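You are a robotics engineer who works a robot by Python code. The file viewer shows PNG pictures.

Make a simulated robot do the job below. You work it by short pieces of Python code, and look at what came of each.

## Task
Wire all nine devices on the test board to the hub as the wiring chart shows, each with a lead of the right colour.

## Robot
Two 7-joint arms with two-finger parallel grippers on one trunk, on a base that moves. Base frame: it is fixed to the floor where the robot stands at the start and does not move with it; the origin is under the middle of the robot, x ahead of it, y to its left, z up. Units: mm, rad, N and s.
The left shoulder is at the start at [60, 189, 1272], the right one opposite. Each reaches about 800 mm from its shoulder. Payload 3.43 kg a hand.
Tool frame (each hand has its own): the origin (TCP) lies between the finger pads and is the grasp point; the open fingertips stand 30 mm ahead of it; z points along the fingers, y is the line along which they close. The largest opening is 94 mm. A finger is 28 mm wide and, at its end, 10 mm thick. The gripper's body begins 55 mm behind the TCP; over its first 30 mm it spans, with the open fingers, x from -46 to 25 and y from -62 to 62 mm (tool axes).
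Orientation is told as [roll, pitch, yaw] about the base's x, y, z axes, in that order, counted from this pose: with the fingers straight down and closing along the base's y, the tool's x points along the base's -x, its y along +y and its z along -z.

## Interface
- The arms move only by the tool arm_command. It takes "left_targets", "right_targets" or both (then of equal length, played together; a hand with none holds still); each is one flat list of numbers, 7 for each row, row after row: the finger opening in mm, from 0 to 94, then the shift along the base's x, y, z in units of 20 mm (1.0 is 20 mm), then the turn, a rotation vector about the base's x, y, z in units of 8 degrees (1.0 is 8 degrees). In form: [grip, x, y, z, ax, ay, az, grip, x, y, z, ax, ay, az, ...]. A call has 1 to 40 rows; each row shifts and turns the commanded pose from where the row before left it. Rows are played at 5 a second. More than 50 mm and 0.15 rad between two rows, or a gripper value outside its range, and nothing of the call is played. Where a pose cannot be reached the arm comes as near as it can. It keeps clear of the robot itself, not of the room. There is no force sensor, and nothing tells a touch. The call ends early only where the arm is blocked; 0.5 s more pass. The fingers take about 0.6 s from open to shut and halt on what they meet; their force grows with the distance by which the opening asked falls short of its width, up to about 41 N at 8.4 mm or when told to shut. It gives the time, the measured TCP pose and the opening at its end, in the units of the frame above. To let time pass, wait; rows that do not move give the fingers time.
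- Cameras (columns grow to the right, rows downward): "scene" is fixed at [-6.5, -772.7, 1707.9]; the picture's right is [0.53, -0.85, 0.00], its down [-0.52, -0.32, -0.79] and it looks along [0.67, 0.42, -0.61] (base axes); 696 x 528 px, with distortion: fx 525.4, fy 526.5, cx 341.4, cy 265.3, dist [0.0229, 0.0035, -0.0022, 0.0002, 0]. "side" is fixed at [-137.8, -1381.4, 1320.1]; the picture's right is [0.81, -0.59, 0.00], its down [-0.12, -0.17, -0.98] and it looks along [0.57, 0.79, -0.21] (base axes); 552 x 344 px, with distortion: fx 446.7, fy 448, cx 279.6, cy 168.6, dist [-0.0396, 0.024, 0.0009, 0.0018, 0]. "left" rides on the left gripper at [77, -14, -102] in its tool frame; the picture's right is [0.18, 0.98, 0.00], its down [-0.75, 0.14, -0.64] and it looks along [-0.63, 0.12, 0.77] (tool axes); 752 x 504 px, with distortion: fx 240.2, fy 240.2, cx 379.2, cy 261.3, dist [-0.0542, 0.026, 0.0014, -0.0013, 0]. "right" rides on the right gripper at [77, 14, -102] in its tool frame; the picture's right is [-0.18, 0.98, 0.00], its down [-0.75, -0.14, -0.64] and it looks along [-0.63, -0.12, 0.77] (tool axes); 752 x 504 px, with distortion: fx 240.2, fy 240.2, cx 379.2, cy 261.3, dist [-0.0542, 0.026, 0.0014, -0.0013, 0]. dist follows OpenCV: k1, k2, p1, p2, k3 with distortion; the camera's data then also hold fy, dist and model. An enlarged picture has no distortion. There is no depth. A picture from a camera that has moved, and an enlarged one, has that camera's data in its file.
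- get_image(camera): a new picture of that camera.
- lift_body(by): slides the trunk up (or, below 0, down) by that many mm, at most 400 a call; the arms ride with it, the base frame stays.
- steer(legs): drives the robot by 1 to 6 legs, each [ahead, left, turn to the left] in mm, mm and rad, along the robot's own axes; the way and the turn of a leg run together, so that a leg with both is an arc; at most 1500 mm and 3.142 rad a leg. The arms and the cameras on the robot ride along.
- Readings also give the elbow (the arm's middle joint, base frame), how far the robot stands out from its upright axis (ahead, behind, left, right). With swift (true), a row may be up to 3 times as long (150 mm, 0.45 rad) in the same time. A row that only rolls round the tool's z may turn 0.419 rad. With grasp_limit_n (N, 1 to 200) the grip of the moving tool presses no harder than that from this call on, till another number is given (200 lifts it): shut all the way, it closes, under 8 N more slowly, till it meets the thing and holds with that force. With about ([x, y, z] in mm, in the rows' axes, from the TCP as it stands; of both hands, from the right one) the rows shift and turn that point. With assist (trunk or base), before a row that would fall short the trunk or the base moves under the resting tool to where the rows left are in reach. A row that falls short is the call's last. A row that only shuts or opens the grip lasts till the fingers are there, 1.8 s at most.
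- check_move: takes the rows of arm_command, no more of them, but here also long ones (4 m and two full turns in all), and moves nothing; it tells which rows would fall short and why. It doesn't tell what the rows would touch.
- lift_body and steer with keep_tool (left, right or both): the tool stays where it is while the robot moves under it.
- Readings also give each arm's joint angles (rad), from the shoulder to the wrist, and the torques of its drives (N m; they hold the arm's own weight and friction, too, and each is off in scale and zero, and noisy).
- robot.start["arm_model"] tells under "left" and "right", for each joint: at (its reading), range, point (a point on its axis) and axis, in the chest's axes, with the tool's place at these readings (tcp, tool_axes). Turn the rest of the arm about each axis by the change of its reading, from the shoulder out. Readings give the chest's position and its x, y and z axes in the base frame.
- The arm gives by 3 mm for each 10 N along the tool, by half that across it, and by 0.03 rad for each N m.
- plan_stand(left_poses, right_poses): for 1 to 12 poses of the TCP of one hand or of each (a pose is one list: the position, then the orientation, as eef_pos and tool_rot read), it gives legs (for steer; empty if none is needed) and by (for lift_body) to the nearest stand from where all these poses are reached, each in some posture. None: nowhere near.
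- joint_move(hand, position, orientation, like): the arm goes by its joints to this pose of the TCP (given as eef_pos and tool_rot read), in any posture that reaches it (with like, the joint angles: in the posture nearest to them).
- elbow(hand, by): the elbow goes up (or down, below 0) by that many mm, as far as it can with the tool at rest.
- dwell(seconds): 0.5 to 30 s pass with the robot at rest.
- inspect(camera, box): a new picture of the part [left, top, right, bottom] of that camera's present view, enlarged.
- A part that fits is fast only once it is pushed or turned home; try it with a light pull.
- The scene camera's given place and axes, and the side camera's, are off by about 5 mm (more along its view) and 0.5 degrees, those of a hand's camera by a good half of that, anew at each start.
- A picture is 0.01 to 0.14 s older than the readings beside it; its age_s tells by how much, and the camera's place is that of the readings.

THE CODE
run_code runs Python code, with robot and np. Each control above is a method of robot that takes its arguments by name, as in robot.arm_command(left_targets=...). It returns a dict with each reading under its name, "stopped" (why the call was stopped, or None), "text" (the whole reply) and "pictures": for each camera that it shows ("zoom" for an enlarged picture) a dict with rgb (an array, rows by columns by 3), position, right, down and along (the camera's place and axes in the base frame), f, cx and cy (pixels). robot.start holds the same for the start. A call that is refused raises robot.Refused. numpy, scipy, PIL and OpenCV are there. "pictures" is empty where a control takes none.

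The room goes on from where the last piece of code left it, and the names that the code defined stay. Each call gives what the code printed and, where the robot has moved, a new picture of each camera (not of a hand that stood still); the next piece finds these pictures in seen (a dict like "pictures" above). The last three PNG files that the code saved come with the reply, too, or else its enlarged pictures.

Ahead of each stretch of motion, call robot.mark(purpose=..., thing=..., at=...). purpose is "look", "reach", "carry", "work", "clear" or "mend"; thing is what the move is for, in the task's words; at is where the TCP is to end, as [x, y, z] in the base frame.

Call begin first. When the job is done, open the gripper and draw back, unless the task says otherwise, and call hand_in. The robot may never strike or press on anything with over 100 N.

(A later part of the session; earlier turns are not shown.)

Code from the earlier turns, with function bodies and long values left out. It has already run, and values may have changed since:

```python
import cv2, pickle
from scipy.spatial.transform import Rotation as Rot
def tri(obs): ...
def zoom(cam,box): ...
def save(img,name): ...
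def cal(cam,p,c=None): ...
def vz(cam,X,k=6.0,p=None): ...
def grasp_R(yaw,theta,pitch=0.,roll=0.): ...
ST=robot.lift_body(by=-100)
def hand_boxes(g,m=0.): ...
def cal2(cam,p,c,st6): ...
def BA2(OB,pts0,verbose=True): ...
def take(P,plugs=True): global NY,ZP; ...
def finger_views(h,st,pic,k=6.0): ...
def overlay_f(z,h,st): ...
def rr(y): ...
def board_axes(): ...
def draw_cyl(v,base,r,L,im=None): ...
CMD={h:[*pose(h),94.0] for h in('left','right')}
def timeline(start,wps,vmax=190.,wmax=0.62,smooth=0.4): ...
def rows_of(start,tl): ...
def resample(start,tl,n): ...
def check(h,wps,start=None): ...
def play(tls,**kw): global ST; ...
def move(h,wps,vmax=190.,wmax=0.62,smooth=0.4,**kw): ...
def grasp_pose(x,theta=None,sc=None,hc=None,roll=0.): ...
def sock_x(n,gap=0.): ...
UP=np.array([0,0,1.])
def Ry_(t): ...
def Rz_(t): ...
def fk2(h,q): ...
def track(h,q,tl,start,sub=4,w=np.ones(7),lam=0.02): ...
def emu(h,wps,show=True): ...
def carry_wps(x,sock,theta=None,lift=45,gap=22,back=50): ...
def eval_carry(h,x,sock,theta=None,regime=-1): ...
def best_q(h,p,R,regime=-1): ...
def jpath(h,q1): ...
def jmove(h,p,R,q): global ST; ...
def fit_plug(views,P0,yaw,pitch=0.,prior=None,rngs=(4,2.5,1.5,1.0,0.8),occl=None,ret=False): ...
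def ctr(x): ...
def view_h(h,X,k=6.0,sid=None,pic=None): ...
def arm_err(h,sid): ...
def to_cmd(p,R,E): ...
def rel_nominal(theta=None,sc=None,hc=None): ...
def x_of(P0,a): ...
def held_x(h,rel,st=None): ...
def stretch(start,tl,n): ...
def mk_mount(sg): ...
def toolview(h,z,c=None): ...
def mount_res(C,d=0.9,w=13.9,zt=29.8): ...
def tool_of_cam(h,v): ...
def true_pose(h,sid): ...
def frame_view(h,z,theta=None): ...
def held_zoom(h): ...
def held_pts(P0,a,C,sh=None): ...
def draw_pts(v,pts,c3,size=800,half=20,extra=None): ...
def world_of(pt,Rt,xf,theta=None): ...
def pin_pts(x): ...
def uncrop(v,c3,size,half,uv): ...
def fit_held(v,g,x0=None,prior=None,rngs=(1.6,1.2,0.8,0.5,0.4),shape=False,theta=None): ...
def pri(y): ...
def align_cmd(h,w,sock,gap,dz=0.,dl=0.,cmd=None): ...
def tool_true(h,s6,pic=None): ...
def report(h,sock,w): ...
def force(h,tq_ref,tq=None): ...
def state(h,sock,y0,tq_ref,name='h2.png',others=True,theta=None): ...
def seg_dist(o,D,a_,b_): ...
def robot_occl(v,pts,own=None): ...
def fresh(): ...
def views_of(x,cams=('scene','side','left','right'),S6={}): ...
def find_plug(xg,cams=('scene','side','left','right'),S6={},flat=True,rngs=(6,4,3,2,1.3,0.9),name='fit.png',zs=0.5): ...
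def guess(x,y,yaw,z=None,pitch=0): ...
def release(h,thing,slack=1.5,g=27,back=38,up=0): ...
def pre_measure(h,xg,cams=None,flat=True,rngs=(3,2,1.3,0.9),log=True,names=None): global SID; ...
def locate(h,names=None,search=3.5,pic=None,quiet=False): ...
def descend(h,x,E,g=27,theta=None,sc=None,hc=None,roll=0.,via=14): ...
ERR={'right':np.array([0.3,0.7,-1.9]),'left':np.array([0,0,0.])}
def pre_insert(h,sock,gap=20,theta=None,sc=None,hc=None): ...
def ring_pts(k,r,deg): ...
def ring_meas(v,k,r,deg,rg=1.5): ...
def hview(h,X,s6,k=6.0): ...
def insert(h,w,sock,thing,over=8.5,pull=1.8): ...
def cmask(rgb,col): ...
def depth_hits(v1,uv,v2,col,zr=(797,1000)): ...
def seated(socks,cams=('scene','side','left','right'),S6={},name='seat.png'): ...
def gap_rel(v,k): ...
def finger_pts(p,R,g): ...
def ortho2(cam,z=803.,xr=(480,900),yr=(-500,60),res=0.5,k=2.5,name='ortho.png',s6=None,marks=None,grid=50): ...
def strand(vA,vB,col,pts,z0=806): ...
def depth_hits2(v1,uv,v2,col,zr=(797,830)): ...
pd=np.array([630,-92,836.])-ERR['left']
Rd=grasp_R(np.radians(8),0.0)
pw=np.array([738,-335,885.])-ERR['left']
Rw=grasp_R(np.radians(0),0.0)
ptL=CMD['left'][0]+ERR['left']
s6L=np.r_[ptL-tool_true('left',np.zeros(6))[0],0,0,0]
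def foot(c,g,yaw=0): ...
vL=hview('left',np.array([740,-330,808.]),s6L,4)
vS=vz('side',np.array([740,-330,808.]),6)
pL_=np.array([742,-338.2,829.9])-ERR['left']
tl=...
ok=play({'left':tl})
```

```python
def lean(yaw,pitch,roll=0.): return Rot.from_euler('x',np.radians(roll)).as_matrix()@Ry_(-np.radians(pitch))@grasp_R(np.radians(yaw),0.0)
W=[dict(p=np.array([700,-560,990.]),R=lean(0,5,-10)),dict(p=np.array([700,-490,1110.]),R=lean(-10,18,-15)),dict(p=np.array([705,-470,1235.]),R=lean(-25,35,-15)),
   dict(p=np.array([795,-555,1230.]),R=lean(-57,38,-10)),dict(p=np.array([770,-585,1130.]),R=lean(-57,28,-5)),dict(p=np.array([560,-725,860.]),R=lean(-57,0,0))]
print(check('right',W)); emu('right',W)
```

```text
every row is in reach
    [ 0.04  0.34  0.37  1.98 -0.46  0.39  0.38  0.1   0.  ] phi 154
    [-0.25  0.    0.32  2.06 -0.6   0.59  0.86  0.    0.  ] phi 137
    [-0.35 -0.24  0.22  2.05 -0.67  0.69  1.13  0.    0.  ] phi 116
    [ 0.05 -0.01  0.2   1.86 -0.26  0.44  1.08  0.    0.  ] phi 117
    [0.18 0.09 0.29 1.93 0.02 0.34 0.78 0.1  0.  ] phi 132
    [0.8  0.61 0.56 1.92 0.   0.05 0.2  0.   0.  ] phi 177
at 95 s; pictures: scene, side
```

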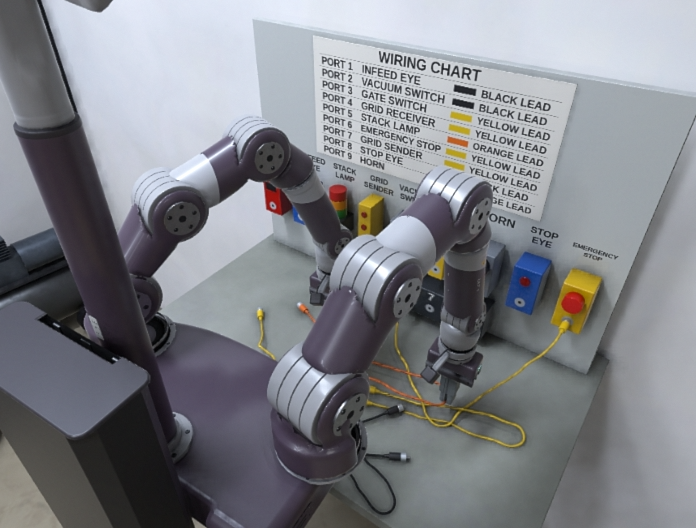

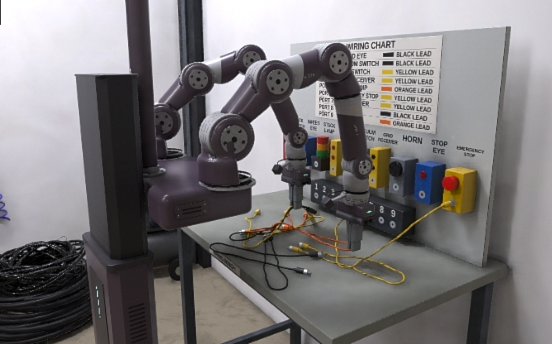

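```python
tlL=timeline(CMD['left'],[dict(p=CMD['left'][0]+[0,50,8],g=0,v=45)],smooth=0.3)
tlR=timeline(CMD['right'],[dict(W[0],g=0,v=130),dict(W[1],v=130),dict(p=np.array([702,-485,1160.]),R=lean(-16,25,-15),v=110)])
robot.mark(purpose='work',thing='orange lead, lifted out of the heap',at=[705.,-470.,1235.])
play({'left':tlL,'right':tlR})
save(cv2.resize(zoom('side',[215,100,415,290])['rgb'],None,fx=2,fy=2,interpolation=cv2.INTER_CUBIC),'c3.png')
```

```text
l t=99.8 rows=15 at [ 730.3 -243.6  915.4] err [-0.9  1.9  3.2] rot [-0.34  0.06  0.06] grip 8.9 q [-0.27  0.68  0.32  1.74  0.02  0.4   0.26]
r t=99.8 rows=15 at [ 701.6 -484.7 1160.6] err [-0.4  0.3  0.6] rot [-0.27  0.12 -0.1 ] grip 3.2 q [-0.29 -0.13  0.31  2.08 -0.64  0.62  0.99]
at 100 s; pictures: scene, right, left, side, c3.png
```

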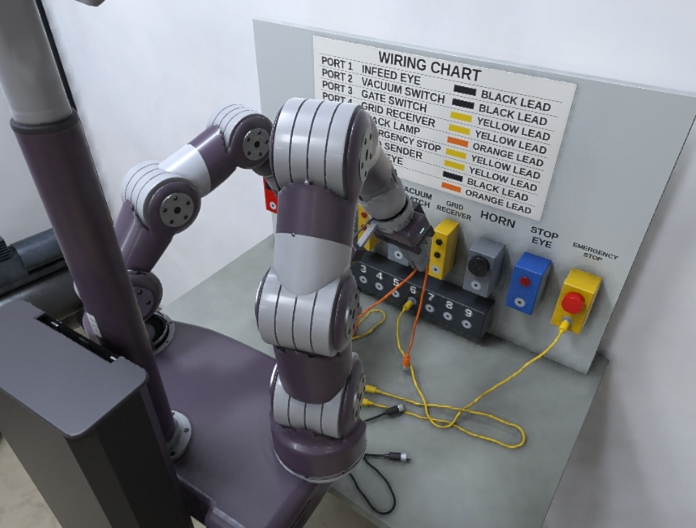

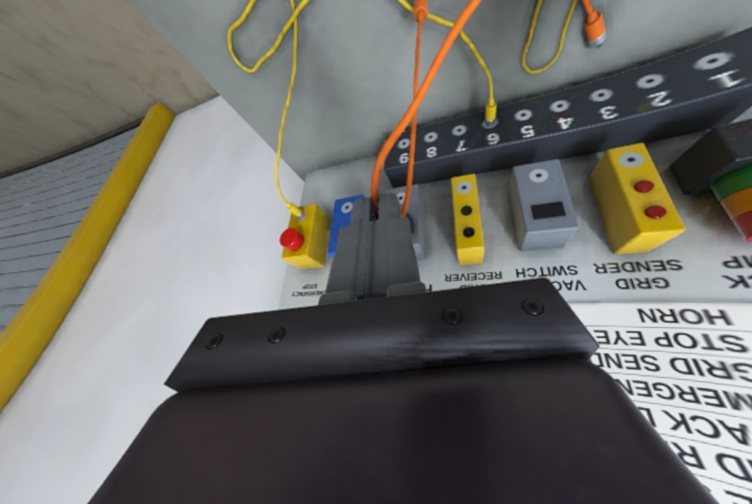

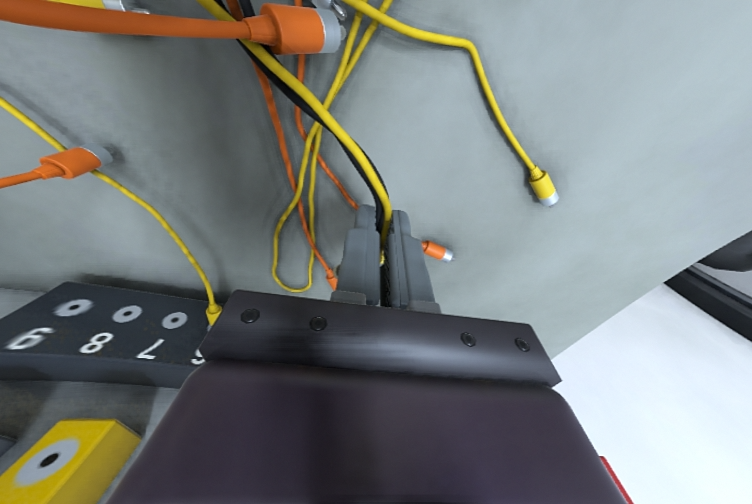

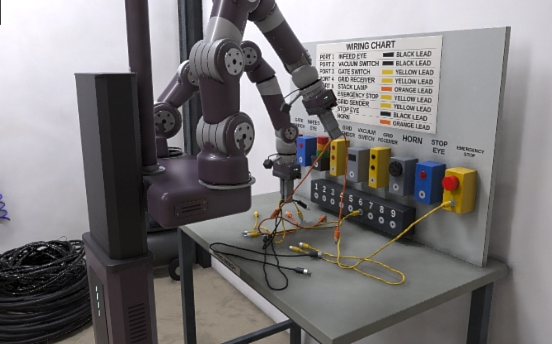

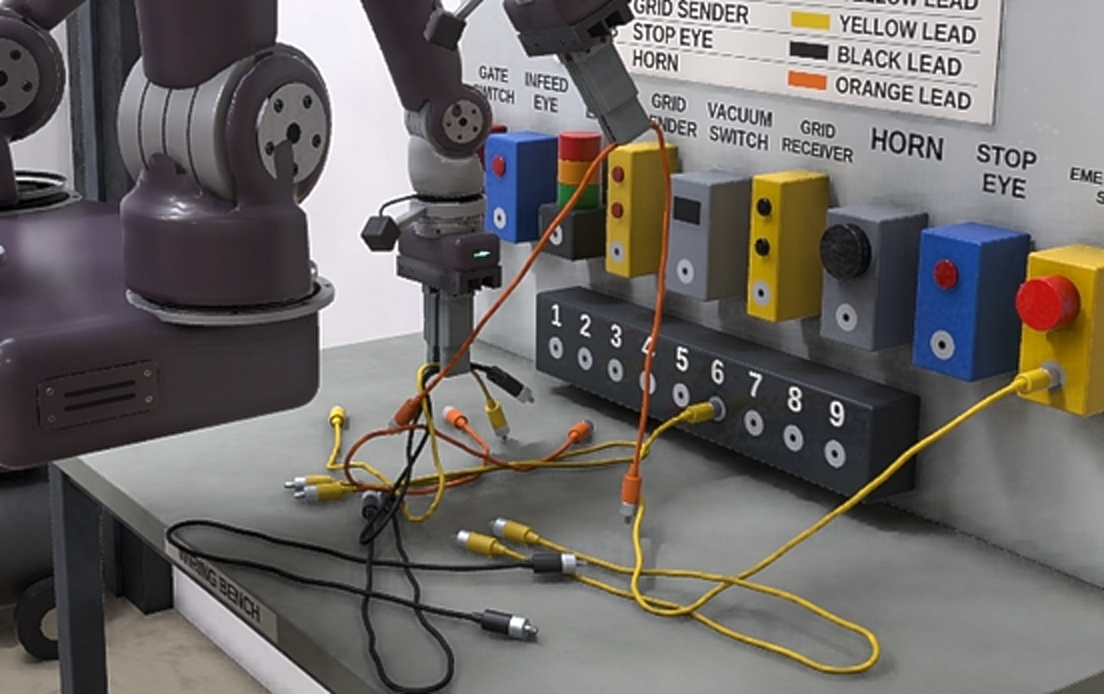

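```python
fresh()
cz=zoom('side',[245,195,325,255]); save(cv2.resize(cz['rgb'],None,fx=2,fy=2,interpolation=cv2.INTER_CUBIC),'c3.png')
cl=zoom('left',[160,0,400,160]); save(cl['rgb'],'c1.png')
```

```text
at 105 s; pictures: c3.png, c1.png
```

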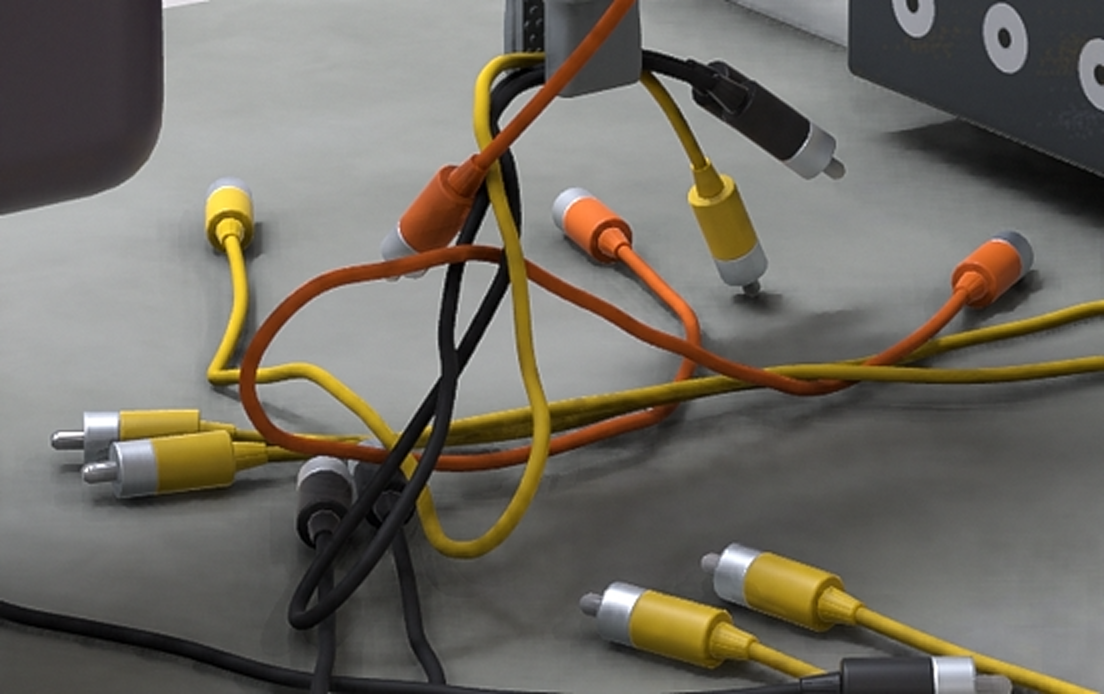

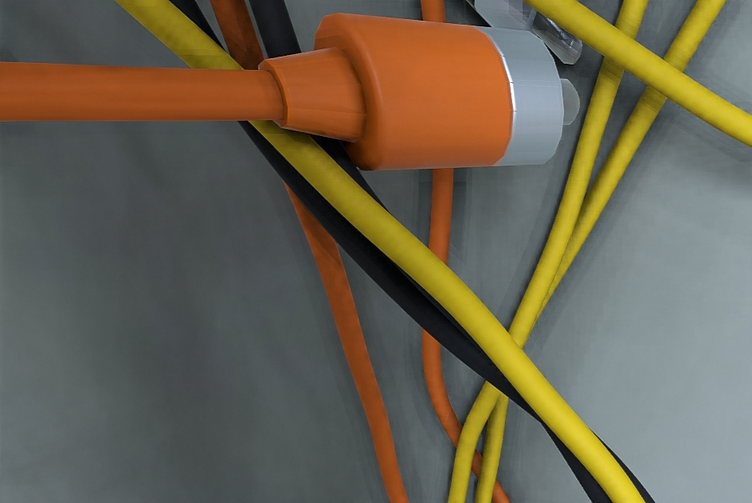

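```python
tlL=timeline(CMD['left'],[dict(p=CMD['left'][0]+[0,-85,-8],g=0,v=90)],smooth=0.3)
tlR=timeline(CMD['right'],[dict(p=np.array([665,-487,1168.]),g=0,v=55),dict(p=np.array([675,-490,1235.]),R=lean(-25,35,-15),v=110)])
print(check('right',[dict(p=np.array([665,-487,1168.]),R=CMD['right'][1]),dict(p=np.array([675,-490,1235.]),R=lean(-25,35,-15))]))
robot.mark(purpose='work',thing='orange lead, lifted out of the heap',at=[675.,-490.,1235.])
play({'left':tlL,'right':tlR})
save(cv2.resize(zoom('side',[215,100,415,290])['rgb'],None,fx=2,fy=2,interpolation=cv2.INTER_CUBIC),'c3.png')
```

```text
every row is in reach
l t=110.4 rows=9 at [ 731.  -327.   906.4] err [-0.2  3.5  2.2] rot [-0.34  0.06  0.06] grip 8.7 q [-0.47  0.78  0.29  1.6   0.01  0.48  0.46]
r t=110.4 rows=9 at [ 675.8 -490.2 1234.7] err [ 0.8 -0.2 -0.3] rot [ 0.1   0.08 -0.05] grip 3.2 q [-0.31 -0.33  0.17  2.2  -0.66  0.66  1.11]
at 111 s; pictures: scene, right, left, side, c3.png
```

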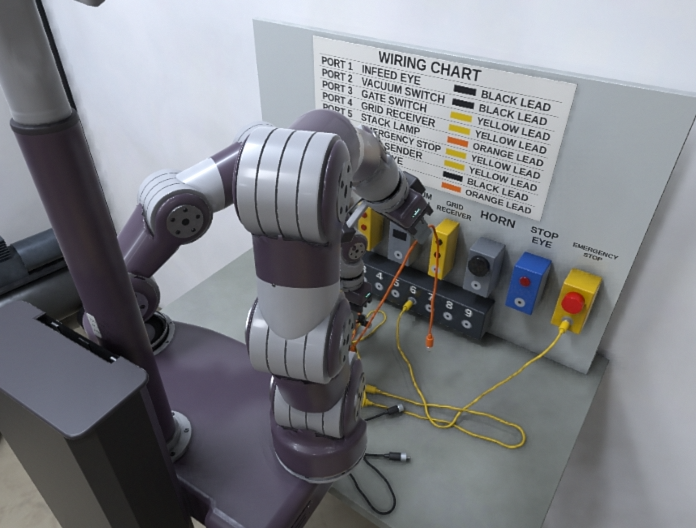

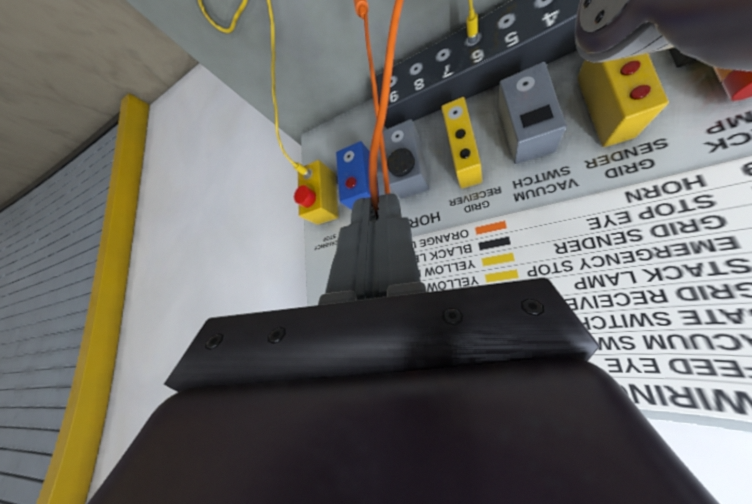

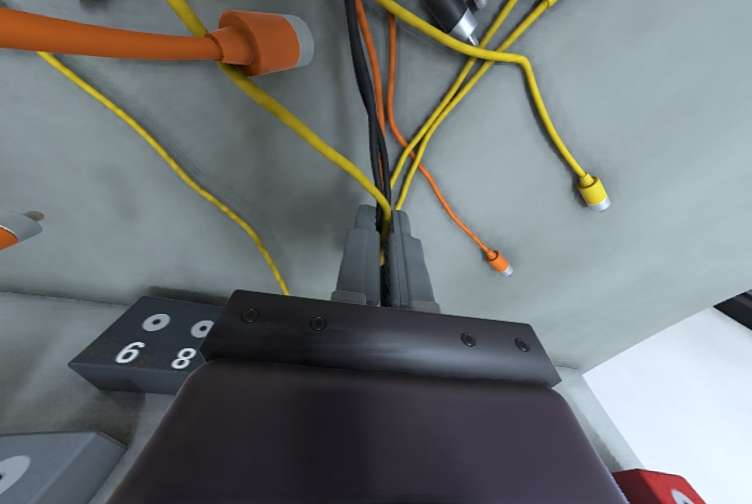

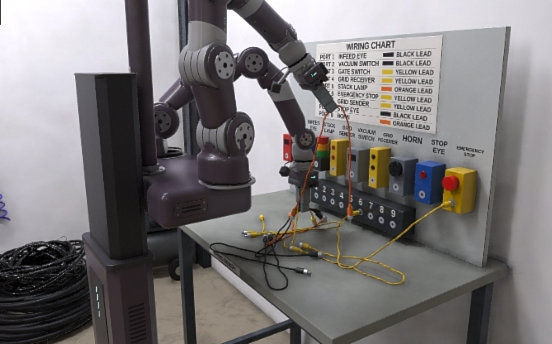

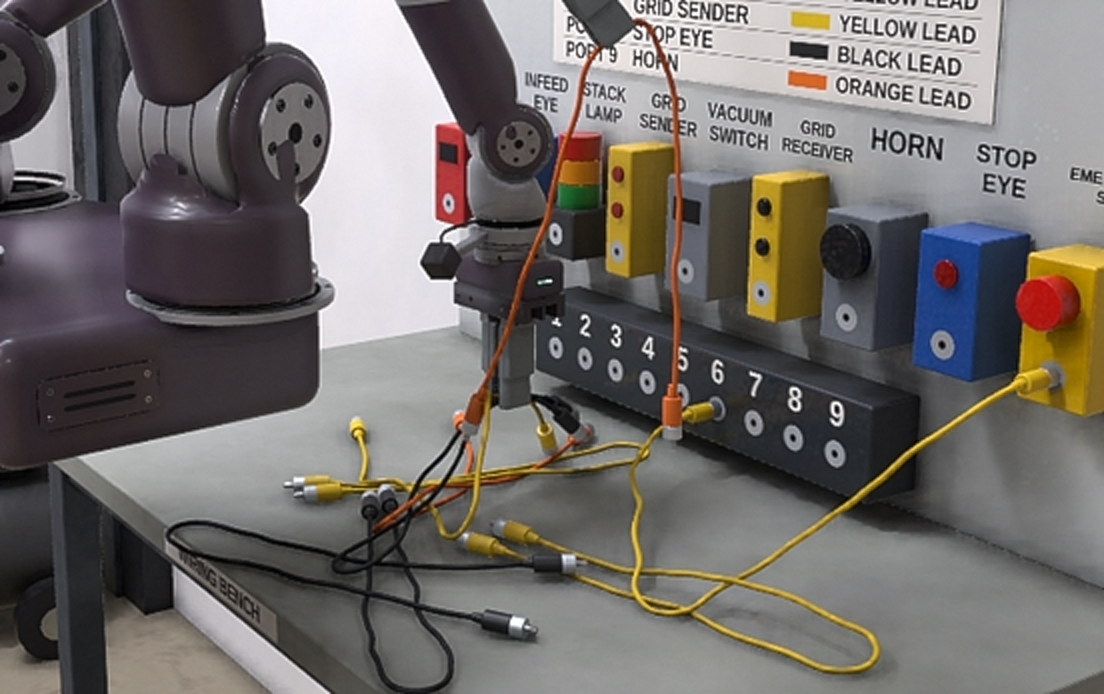

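```python
pL,RL_,_=CMD['left']; tipL_=pL+24*RL_[:,2]; Rr=Rot.from_euler('x',np.radians(-32)).as_matrix()@RL_
WL=[dict(p=tipL_+[0,-8,0]-24*Rr[:,2],R=Rr,g=0)]
WR=[dict(p=np.array([690,-440,1228.]),R=lean(-25,35,0),g=0,v=70),dict(p=np.array([690,-375,1222.]),R=lean(-25,35,8),v=70)]
print(check('left',WL),check('right',WR)); oL=emu('left',WL); oR=emu('right',WR)
def arm_gap(qL,qR):
    def caps(h,q):
        p,R,J,_=fk2(h,q); return [(J[2],J[3],55),(J[3],J[4],45),(J[4],p-70*R[:,2],50),(p-70*R[:,2],p+25*R[:,2],22),(p+R@np.array([30,0,-130]),p+R@np.array([80,0,-106]),22)]
    best=1e9; t=np.linspace(0,1,15)[:,None]
    for a0,a1,ra in caps('left',qL):
        for b0,b1,rb in caps('right',qR):
            best=min(best,np.linalg.norm((a0+t*(a1-a0))[:,None]-(b0+t*(b1-b0))[None],axis=2).min()-ra-rb)
    return best
print(arm_gap(ST['left_joint angles'],ST['right_joint angles']),arm_gap(oL[-1,:7],oR[-1,:7]))
fresh(); vS=vz('side',np.array([650,-410,880.]),6); 
X,e=tri([(cal('left',zoom('left',[0,0,752,504])),(222,45)),(cal('side',zoom('side',[215,100,415,290])),(478/2,398/2))]); print('shoulder',X,e)
```

```text
every row is in reach right hand would fall short: row 2 (row 2: the arm would meet the other arm; short by 5.0 mm and 0.017 rad; the last pose is in reach with the trunk moved by -50.0 mm; with assist the robot looks for a place from which the rows are in reach)
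    [-0.22  0.64  0.64  1.48  1.19  0.59 -0.86  0.    0.  ] phi 158
    [-0.31 -0.26  0.15  2.15 -0.35  0.54  1.    0.    0.  ] phi 117
    [-0.47 -0.22  0.18  2.11 -0.35  0.49  1.21  0.    0.  ] phi 119
96.45705290647257 90.2608021745817
shoulder [ 651.75 -390.27  911.62] [np.float64(2.5977890215410233), np.float64(2.5977890215412347)]
at 117 s; pictures: scene, side, 465_zoom.png, 466_zoom.png, 467_zoom.png
```

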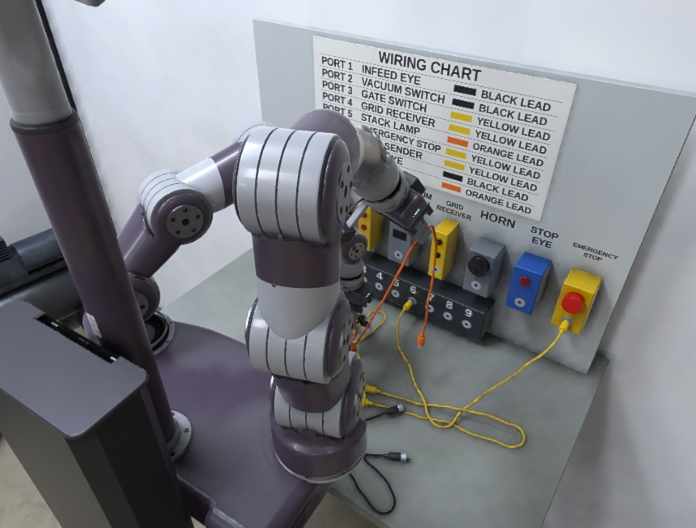

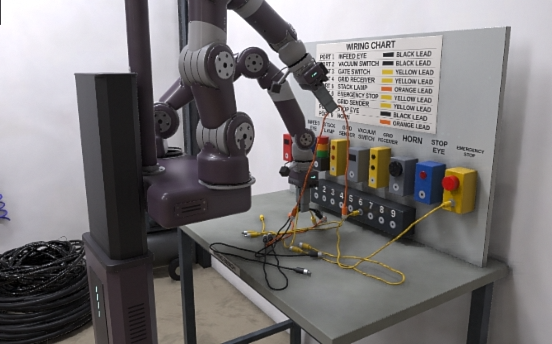

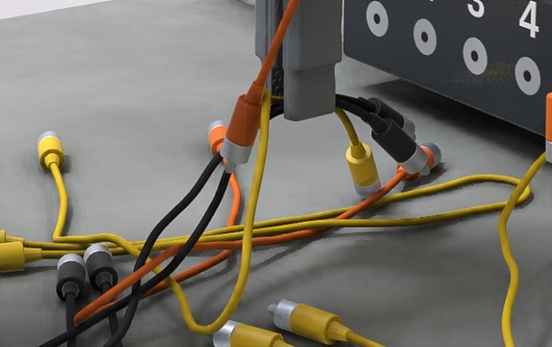

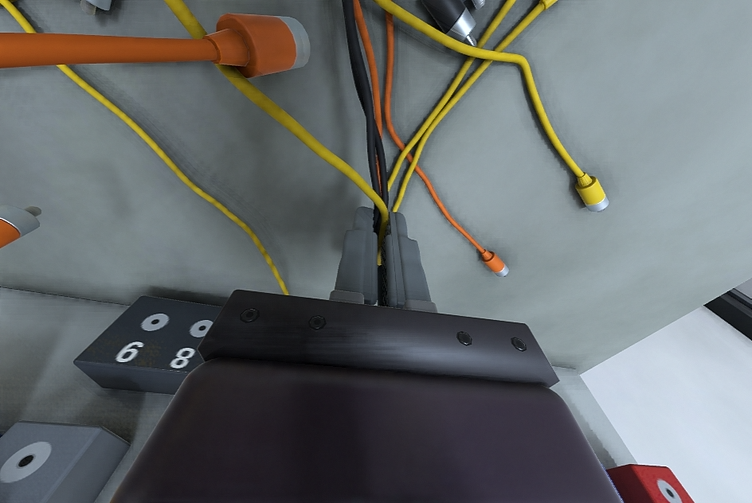

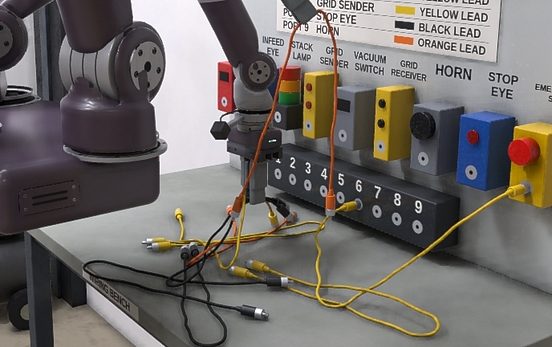

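```python
WR=[dict(p=np.array([672,-450,1226.]),R=lean(-50,30,-5),g=0,v=60),dict(p=np.array([668,-398,1218.]),R=lean(-68,27,5),v=60)]
print(check('right',WR)); oR=emu('right',WR); print(arm_gap(oL[-1,:7],oR[-1,:7]))
tlL=timeline(CMD['left'],WL,wmax=0.55); tlR=timeline(CMD['right'],[dict(t=0.3,g=0)]+WR,wmax=0.5)
robot.mark(purpose='mend',thing='orange plug hooked under a yellow strand',at=[668.,-398.,1218.])
play({'left':tlL,'right':tlR})
save(cv2.resize(zoom('side',[215,100,415,290])['rgb'],None,fx=2,fy=2,interpolation=cv2.INTER_CUBIC),'c3.png')
```

```text
right hand would fall short: row 2 (row 2: the arm would meet the other arm; short by 15.0 mm and 0.122 rad; the last pose is in reach with the trunk moved by 100.0 mm; with assist the robot looks for a place from which the rows are in reach)
    [-0.34 -0.27  0.16  2.13 -0.38  0.69  1.43  0.02  0.  ] phi 115
    [-0.41 -0.24  0.17  2.1  -0.18  0.66  1.74  0.03  0.  ] phi 116
65.80873263821681
l t=123.3 rows=14 at [ 731.1 -322.5  903.6] err [-0.1  3.3  3. ] rot [ 0.03 -0.11 -0.06] grip 6.5 q [-0.21  0.62  0.68  1.47  1.2   0.59 -0.88]
r t=123.3 rows=14 at [ 668.8 -397.2 1219.2] err [0.8 0.8 1.2] rot [0.02 0.25 0.27] grip 3.4 q [-0.42 -0.24  0.19  2.1  -0.18  0.64  1.74]
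at 124 s; pictures: scene, right, left, side, c3.png
```

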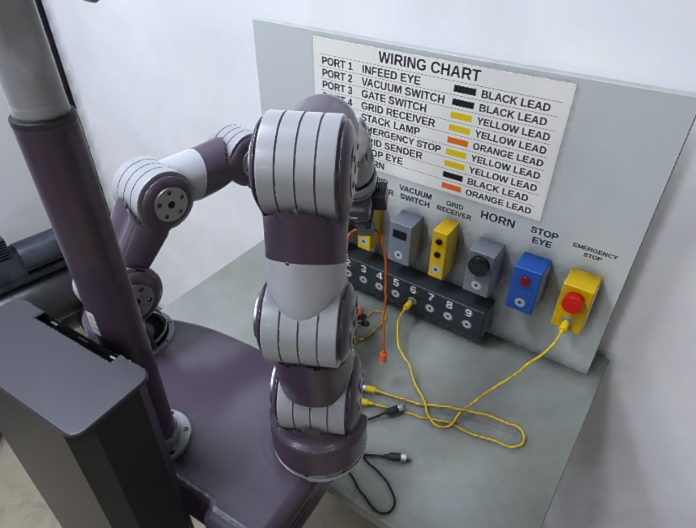

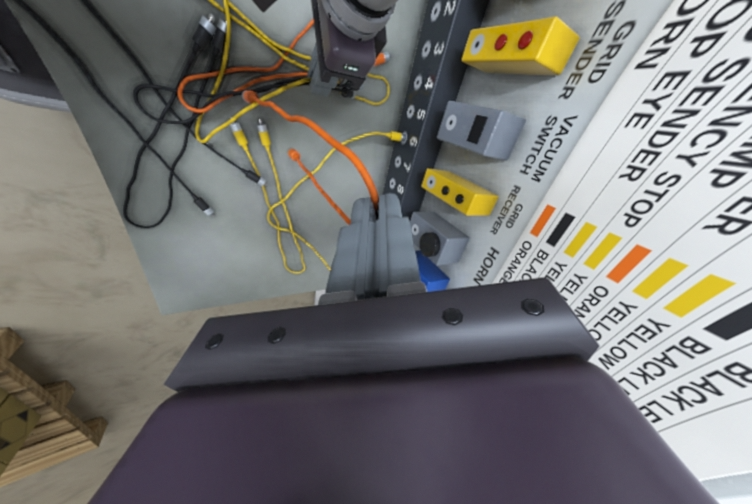

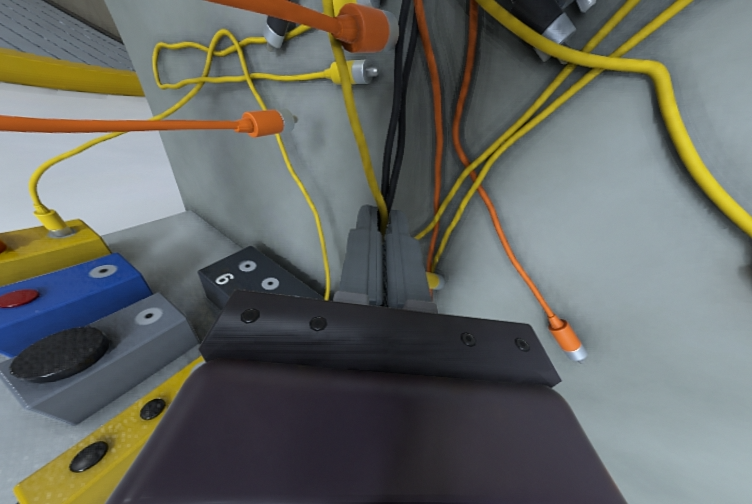

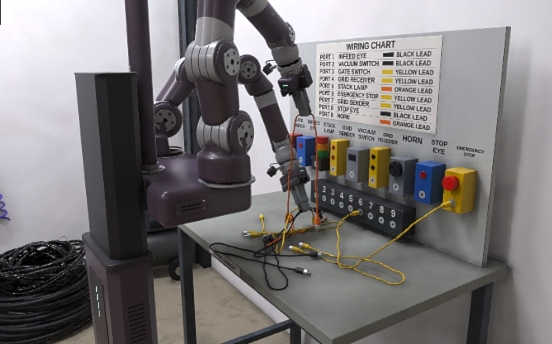

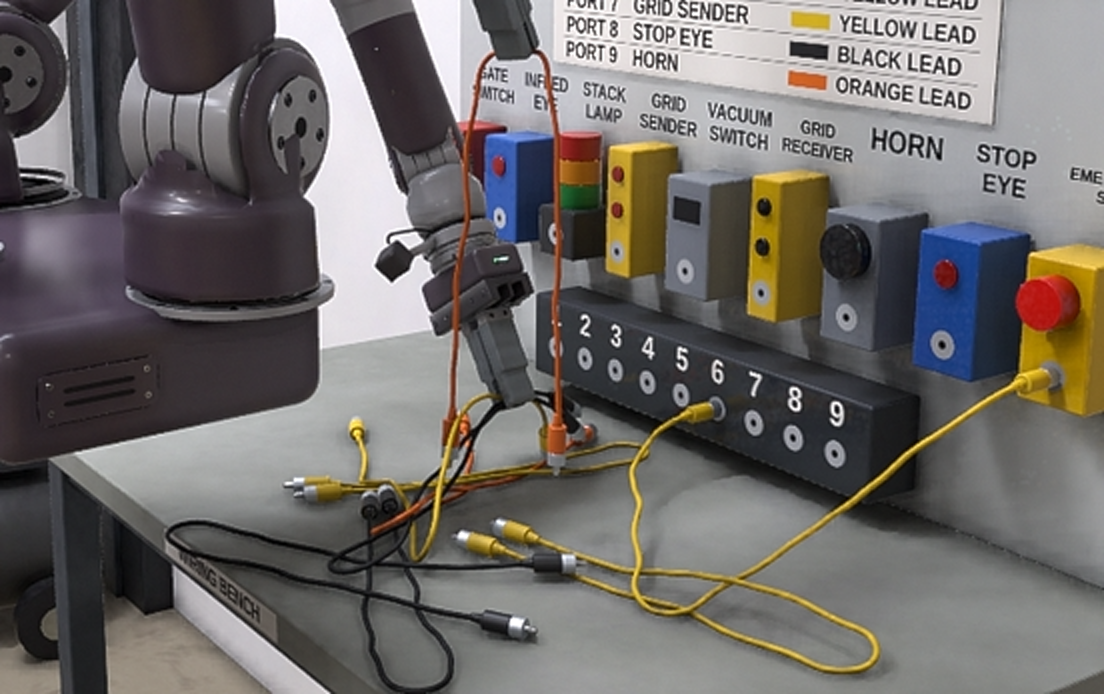

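```python
fresh()
cz=zoom('side',[265,195,330,240]); save(cv2.resize(cz['rgb'],None,fx=1.8,fy=1.8,interpolation=cv2.INTER_CUBIC),'c3.png')
cl=zoom('left',[290,0,420,87]); save(cl['rgb'],'c1.png')
cr=zoom('right',[150,30,340,157]); save(cr['rgb'],'c2.png')
```

```text
at 129 s; pictures: c3.png, c1.png, c2.png
```

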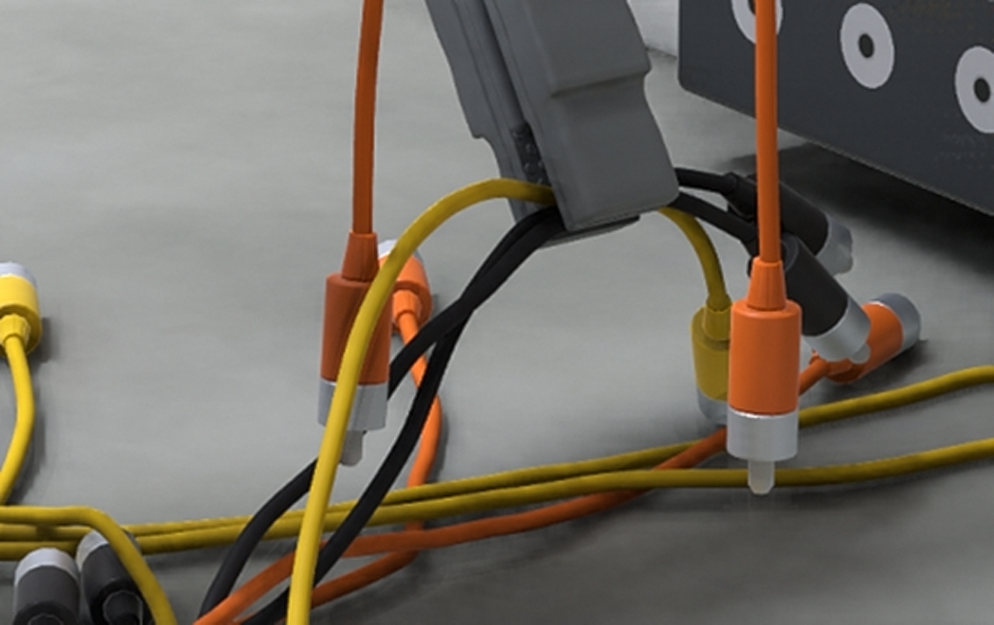

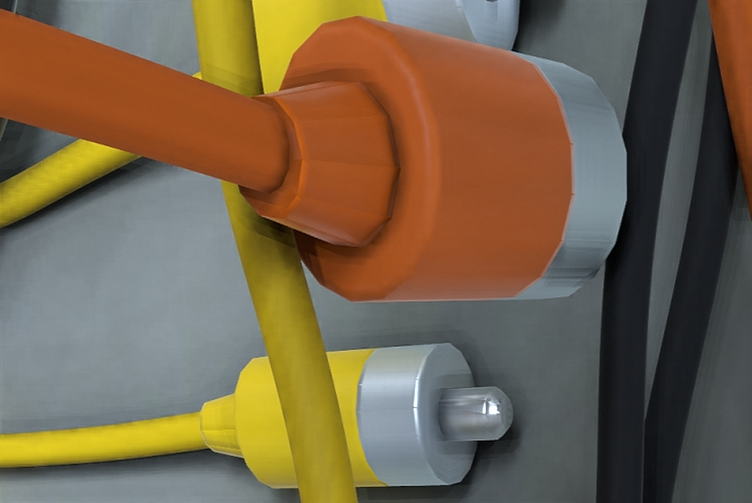

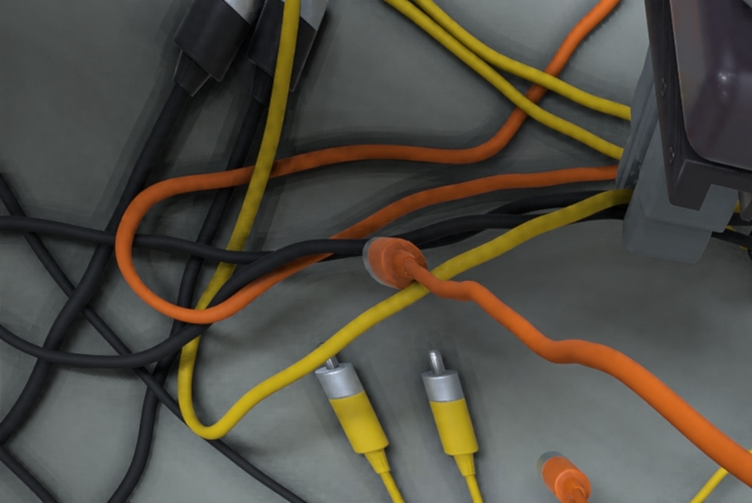

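```python
s6,O=locate('right')
ortho2('right',z=806,s6=s6,xr=(420,920),yr=(-780,0),res=0.62,k=3)
WR=[dict(p=np.array([690,-400,1262.]),R=lean(-68,33,5),g=0,v=110),dict(p=np.array([785,-545,1250.]),R=lean(-70,35,0),v=110),dict(p=np.array([785,-547,1185.]),R=lean(-70,30,0),v=80),
    dict(p=np.array([700,-578,1140.]),R=lean(-70,22,0),v=130),dict(p=np.array([590,-620,1035.]),R=lean(-70,5,0),v=150),dict(p=np.array([505,-655,910.]),R=lean(-70,-10,5),v=150),dict(p=np.array([485,-665,845.]),R=lean(-70,-15,8),v=110)]
print(check('right',WR)); oR=emu('right',WR)
```

```text
right holes ['p3', 'p4', 'p5', 'p7', 'p8', 'sender', 'vacuum', 'receiver'] max res 1.0 off [-0.29 -0.65 -1.11]
every row is in reach
    [-0.4  -0.24  0.13  2.01 -0.23  0.69  1.75  0.12  0.  ] phi 109
    [ 0.1  -0.01  0.14  1.82  0.11  0.59  1.05  0.    0.  ] phi 111
    [0.11 0.06 0.21 1.86 0.11 0.5  1.03 0.   0.  ] phi 122
    [ 0.24 -0.08  0.28  2.08  0.19  0.49  0.83  0.    0.  ] phi 131
    [ 0.46 -0.03  0.44  2.25  0.1   0.4   0.68  0.    0.  ] phi 153
    [ 0.7   0.33  0.67  2.11 -0.21  0.23  0.71  0.    0.  ] phi 178
    [ 0.77  0.55  0.78  1.89 -0.38  0.23  0.82  0.    0.  ] phi 184
at 135 s; pictures: scene, side, ortho.png
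```

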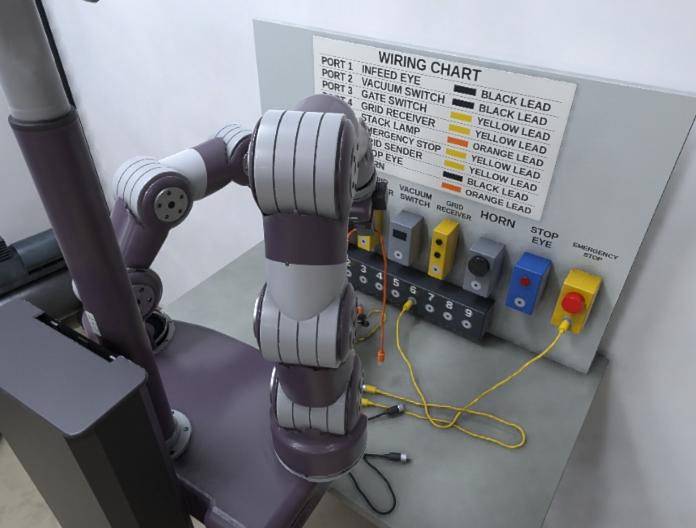

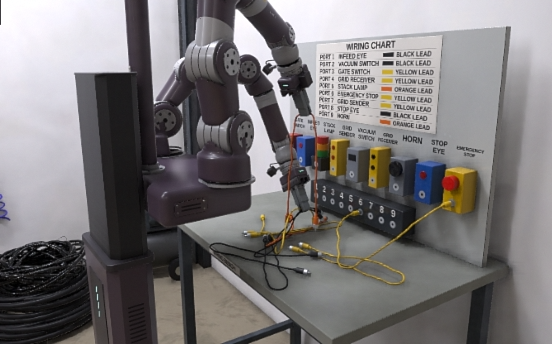

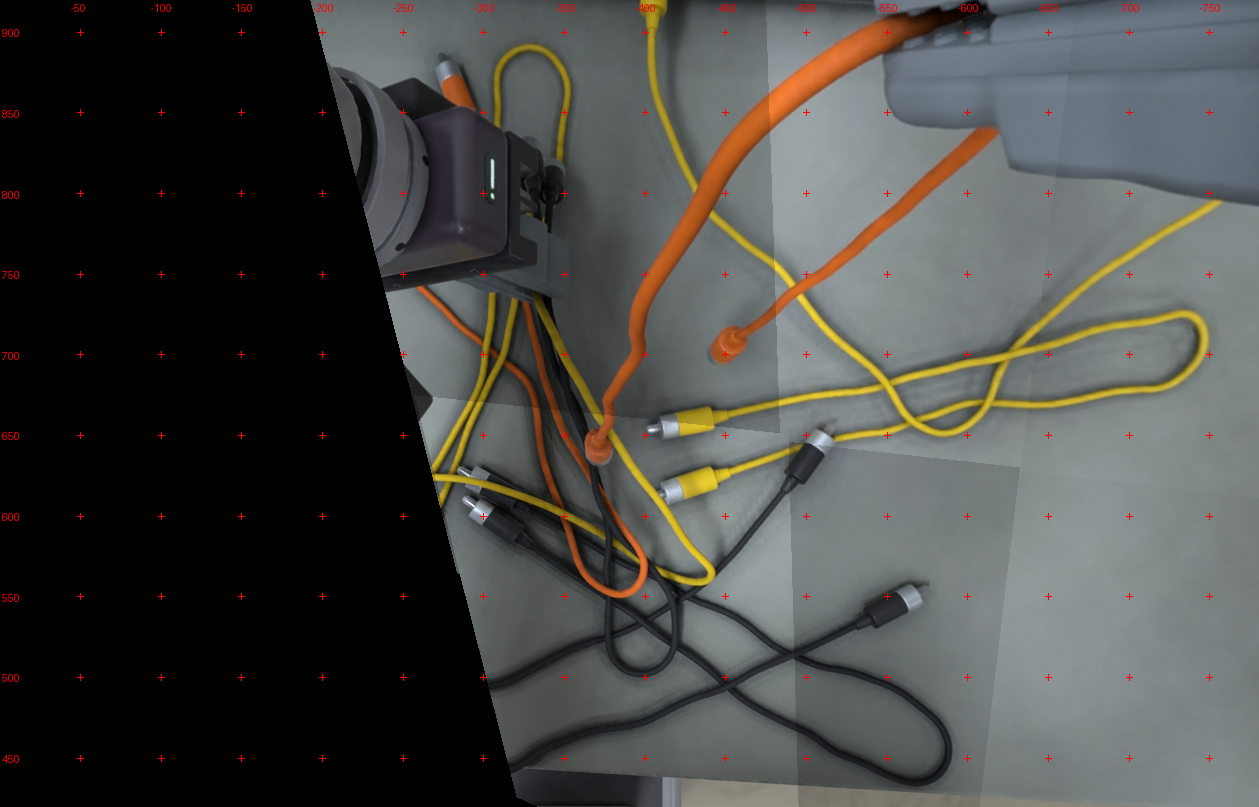

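```python
def chain(start,*segs):
    tl=[]; s=start
    for wps,kw in segs: t=timeline(s,wps,**kw); tl+=t; s=list(t[-1])
    return tl
WR[1]['p']=np.array([808,-556,1245.]); WR[2]['p']=np.array([808,-557,1180.]); WR[3]['p']=np.array([720,-585,1135.])
tl=chain(CMD['right'],([dict(p=np.array([672,-396,1262.]),R=lean(-68,30,5),g=0,v=90)],dict(smooth=0.3)),([WR[1]],dict(smooth=1.15)))
print(check('right',[dict(p=t[0],R=t[1]) for t in tl]+WR[2:]))
robot.mark(purpose='carry',thing='orange lead, laid out before the horn',at=[485.,-665.,845.])
play({'right':tl})
save(cv2.resize(zoom('side',[255,130,455,290])['rgb'],None,fx=2,fy=2,interpolation=cv2.INTER_CUBIC),'c3.png')
```

```text
every row is in reach
r t=139.6 rows=20 at [ 809.8 -557.9 1242.8] err [ 1.8 -1.9 -2.2] rot [-0.12  0.08 -0.13] grip 3.4 q [0.13 0.06 0.15 1.75 0.13 0.58 1.01]
at 140 s; pictures: scene, right, side, c3.png
```

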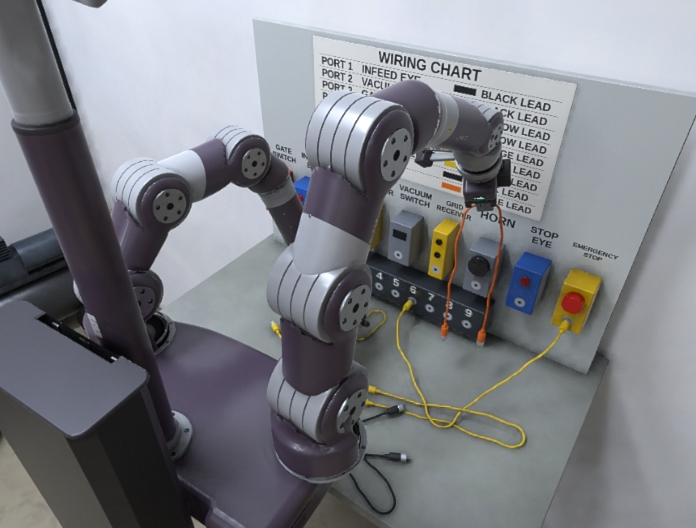

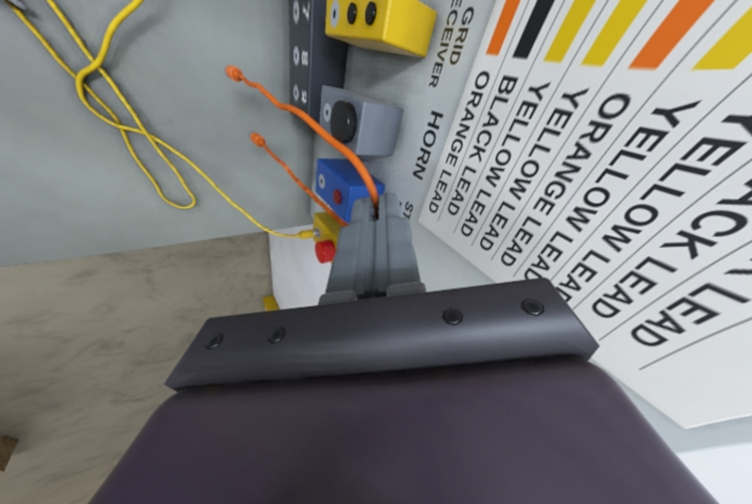

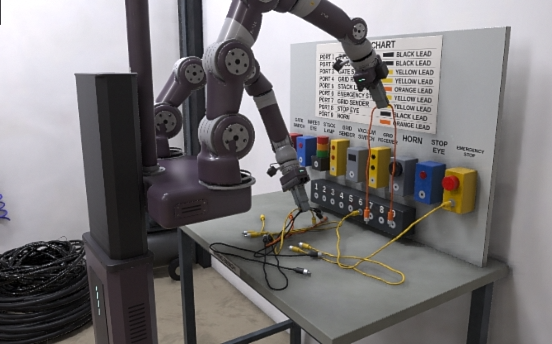

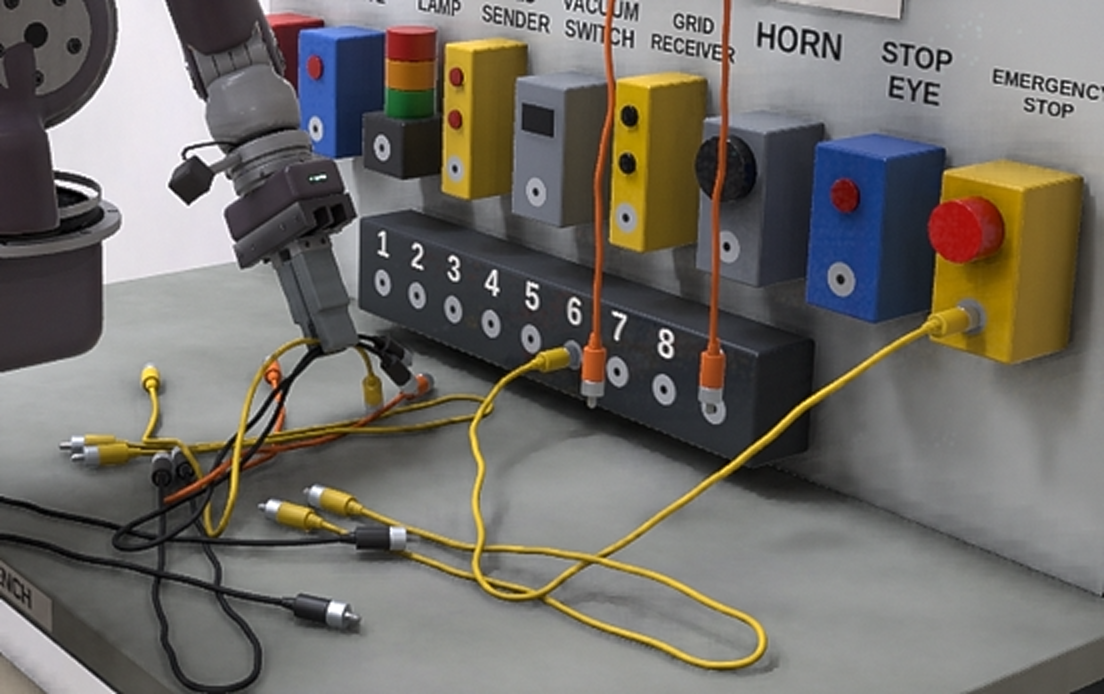

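```python
vS=cal('side',zoom('side',[255,130,455,290])); vC=cal('scene',zoom('scene',[420,290,520,365]))
def lowest_tip(v,box):
    m=cmask(v['rgb'],'O'); m2=np.zeros_like(m); m2[box[1]:box[3],box[0]:box[2]]=m[box[1]:box[3],box[0]:box[2]]; yy,xx=np.nonzero(m2); k=yy>yy.max()-6; return np.array([xx[k].mean(),yy[k].mean()])
for bs,bc in(((280,160,315,220),(100,150,260,480)),((340,160,375,220),(380,150,520,500))):
    print(tri([(vS,lowest_tip(vS,bs)),(vC,lowest_tip(vC,bc))]))
W=[dict(p=np.array([798,-557,1160.]),R=lean(-70,30,0),g=0,v=90),dict(p=np.array([720,-582,1110.]),R=lean(-70,22,0),v=120),dict(p=np.array([605,-618,1010.]),R=lean(-70,5,0),v=150),dict(p=np.array([520,-650,900.]),R=lean(-70,-10,5),v=150),dict(p=np.array([498,-660,842.]),R=lean(-70,-15,8),v=100)]
print(check('right',W))
tl=timeline(CMD['right'],W); tl+=[(tl[-1][0],tl[-1][1],20.)]
play({'right':tl})
save(cv2.resize(zoom('side',[235,180,435,310])['rgb'],None,fx=2,fy=2,interpolation=cv2.INTER_CUBIC),'c3.png')
```

```text
(array([ 807.32, -521.7 ,  893.82]), [np.float64(1.5533555375040278), np.float64(1.553355537504031)])
(array([ 831.79, -599.03,  902.86]), [np.float64(2.843463545366745), np.float64(2.8434635453664963)])
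every row is in reach
r t=150.0 rows=25 at [ 497.3 -660.3  842.1] err [-0.7 -0.3  0.1] rot [ 0.21  0.06 -0.15] grip 20.5 q [ 0.73  0.58  0.76  1.87 -0.31  0.22  0.79]
at 150 s; pictures: scene, right, side, c3.png
```

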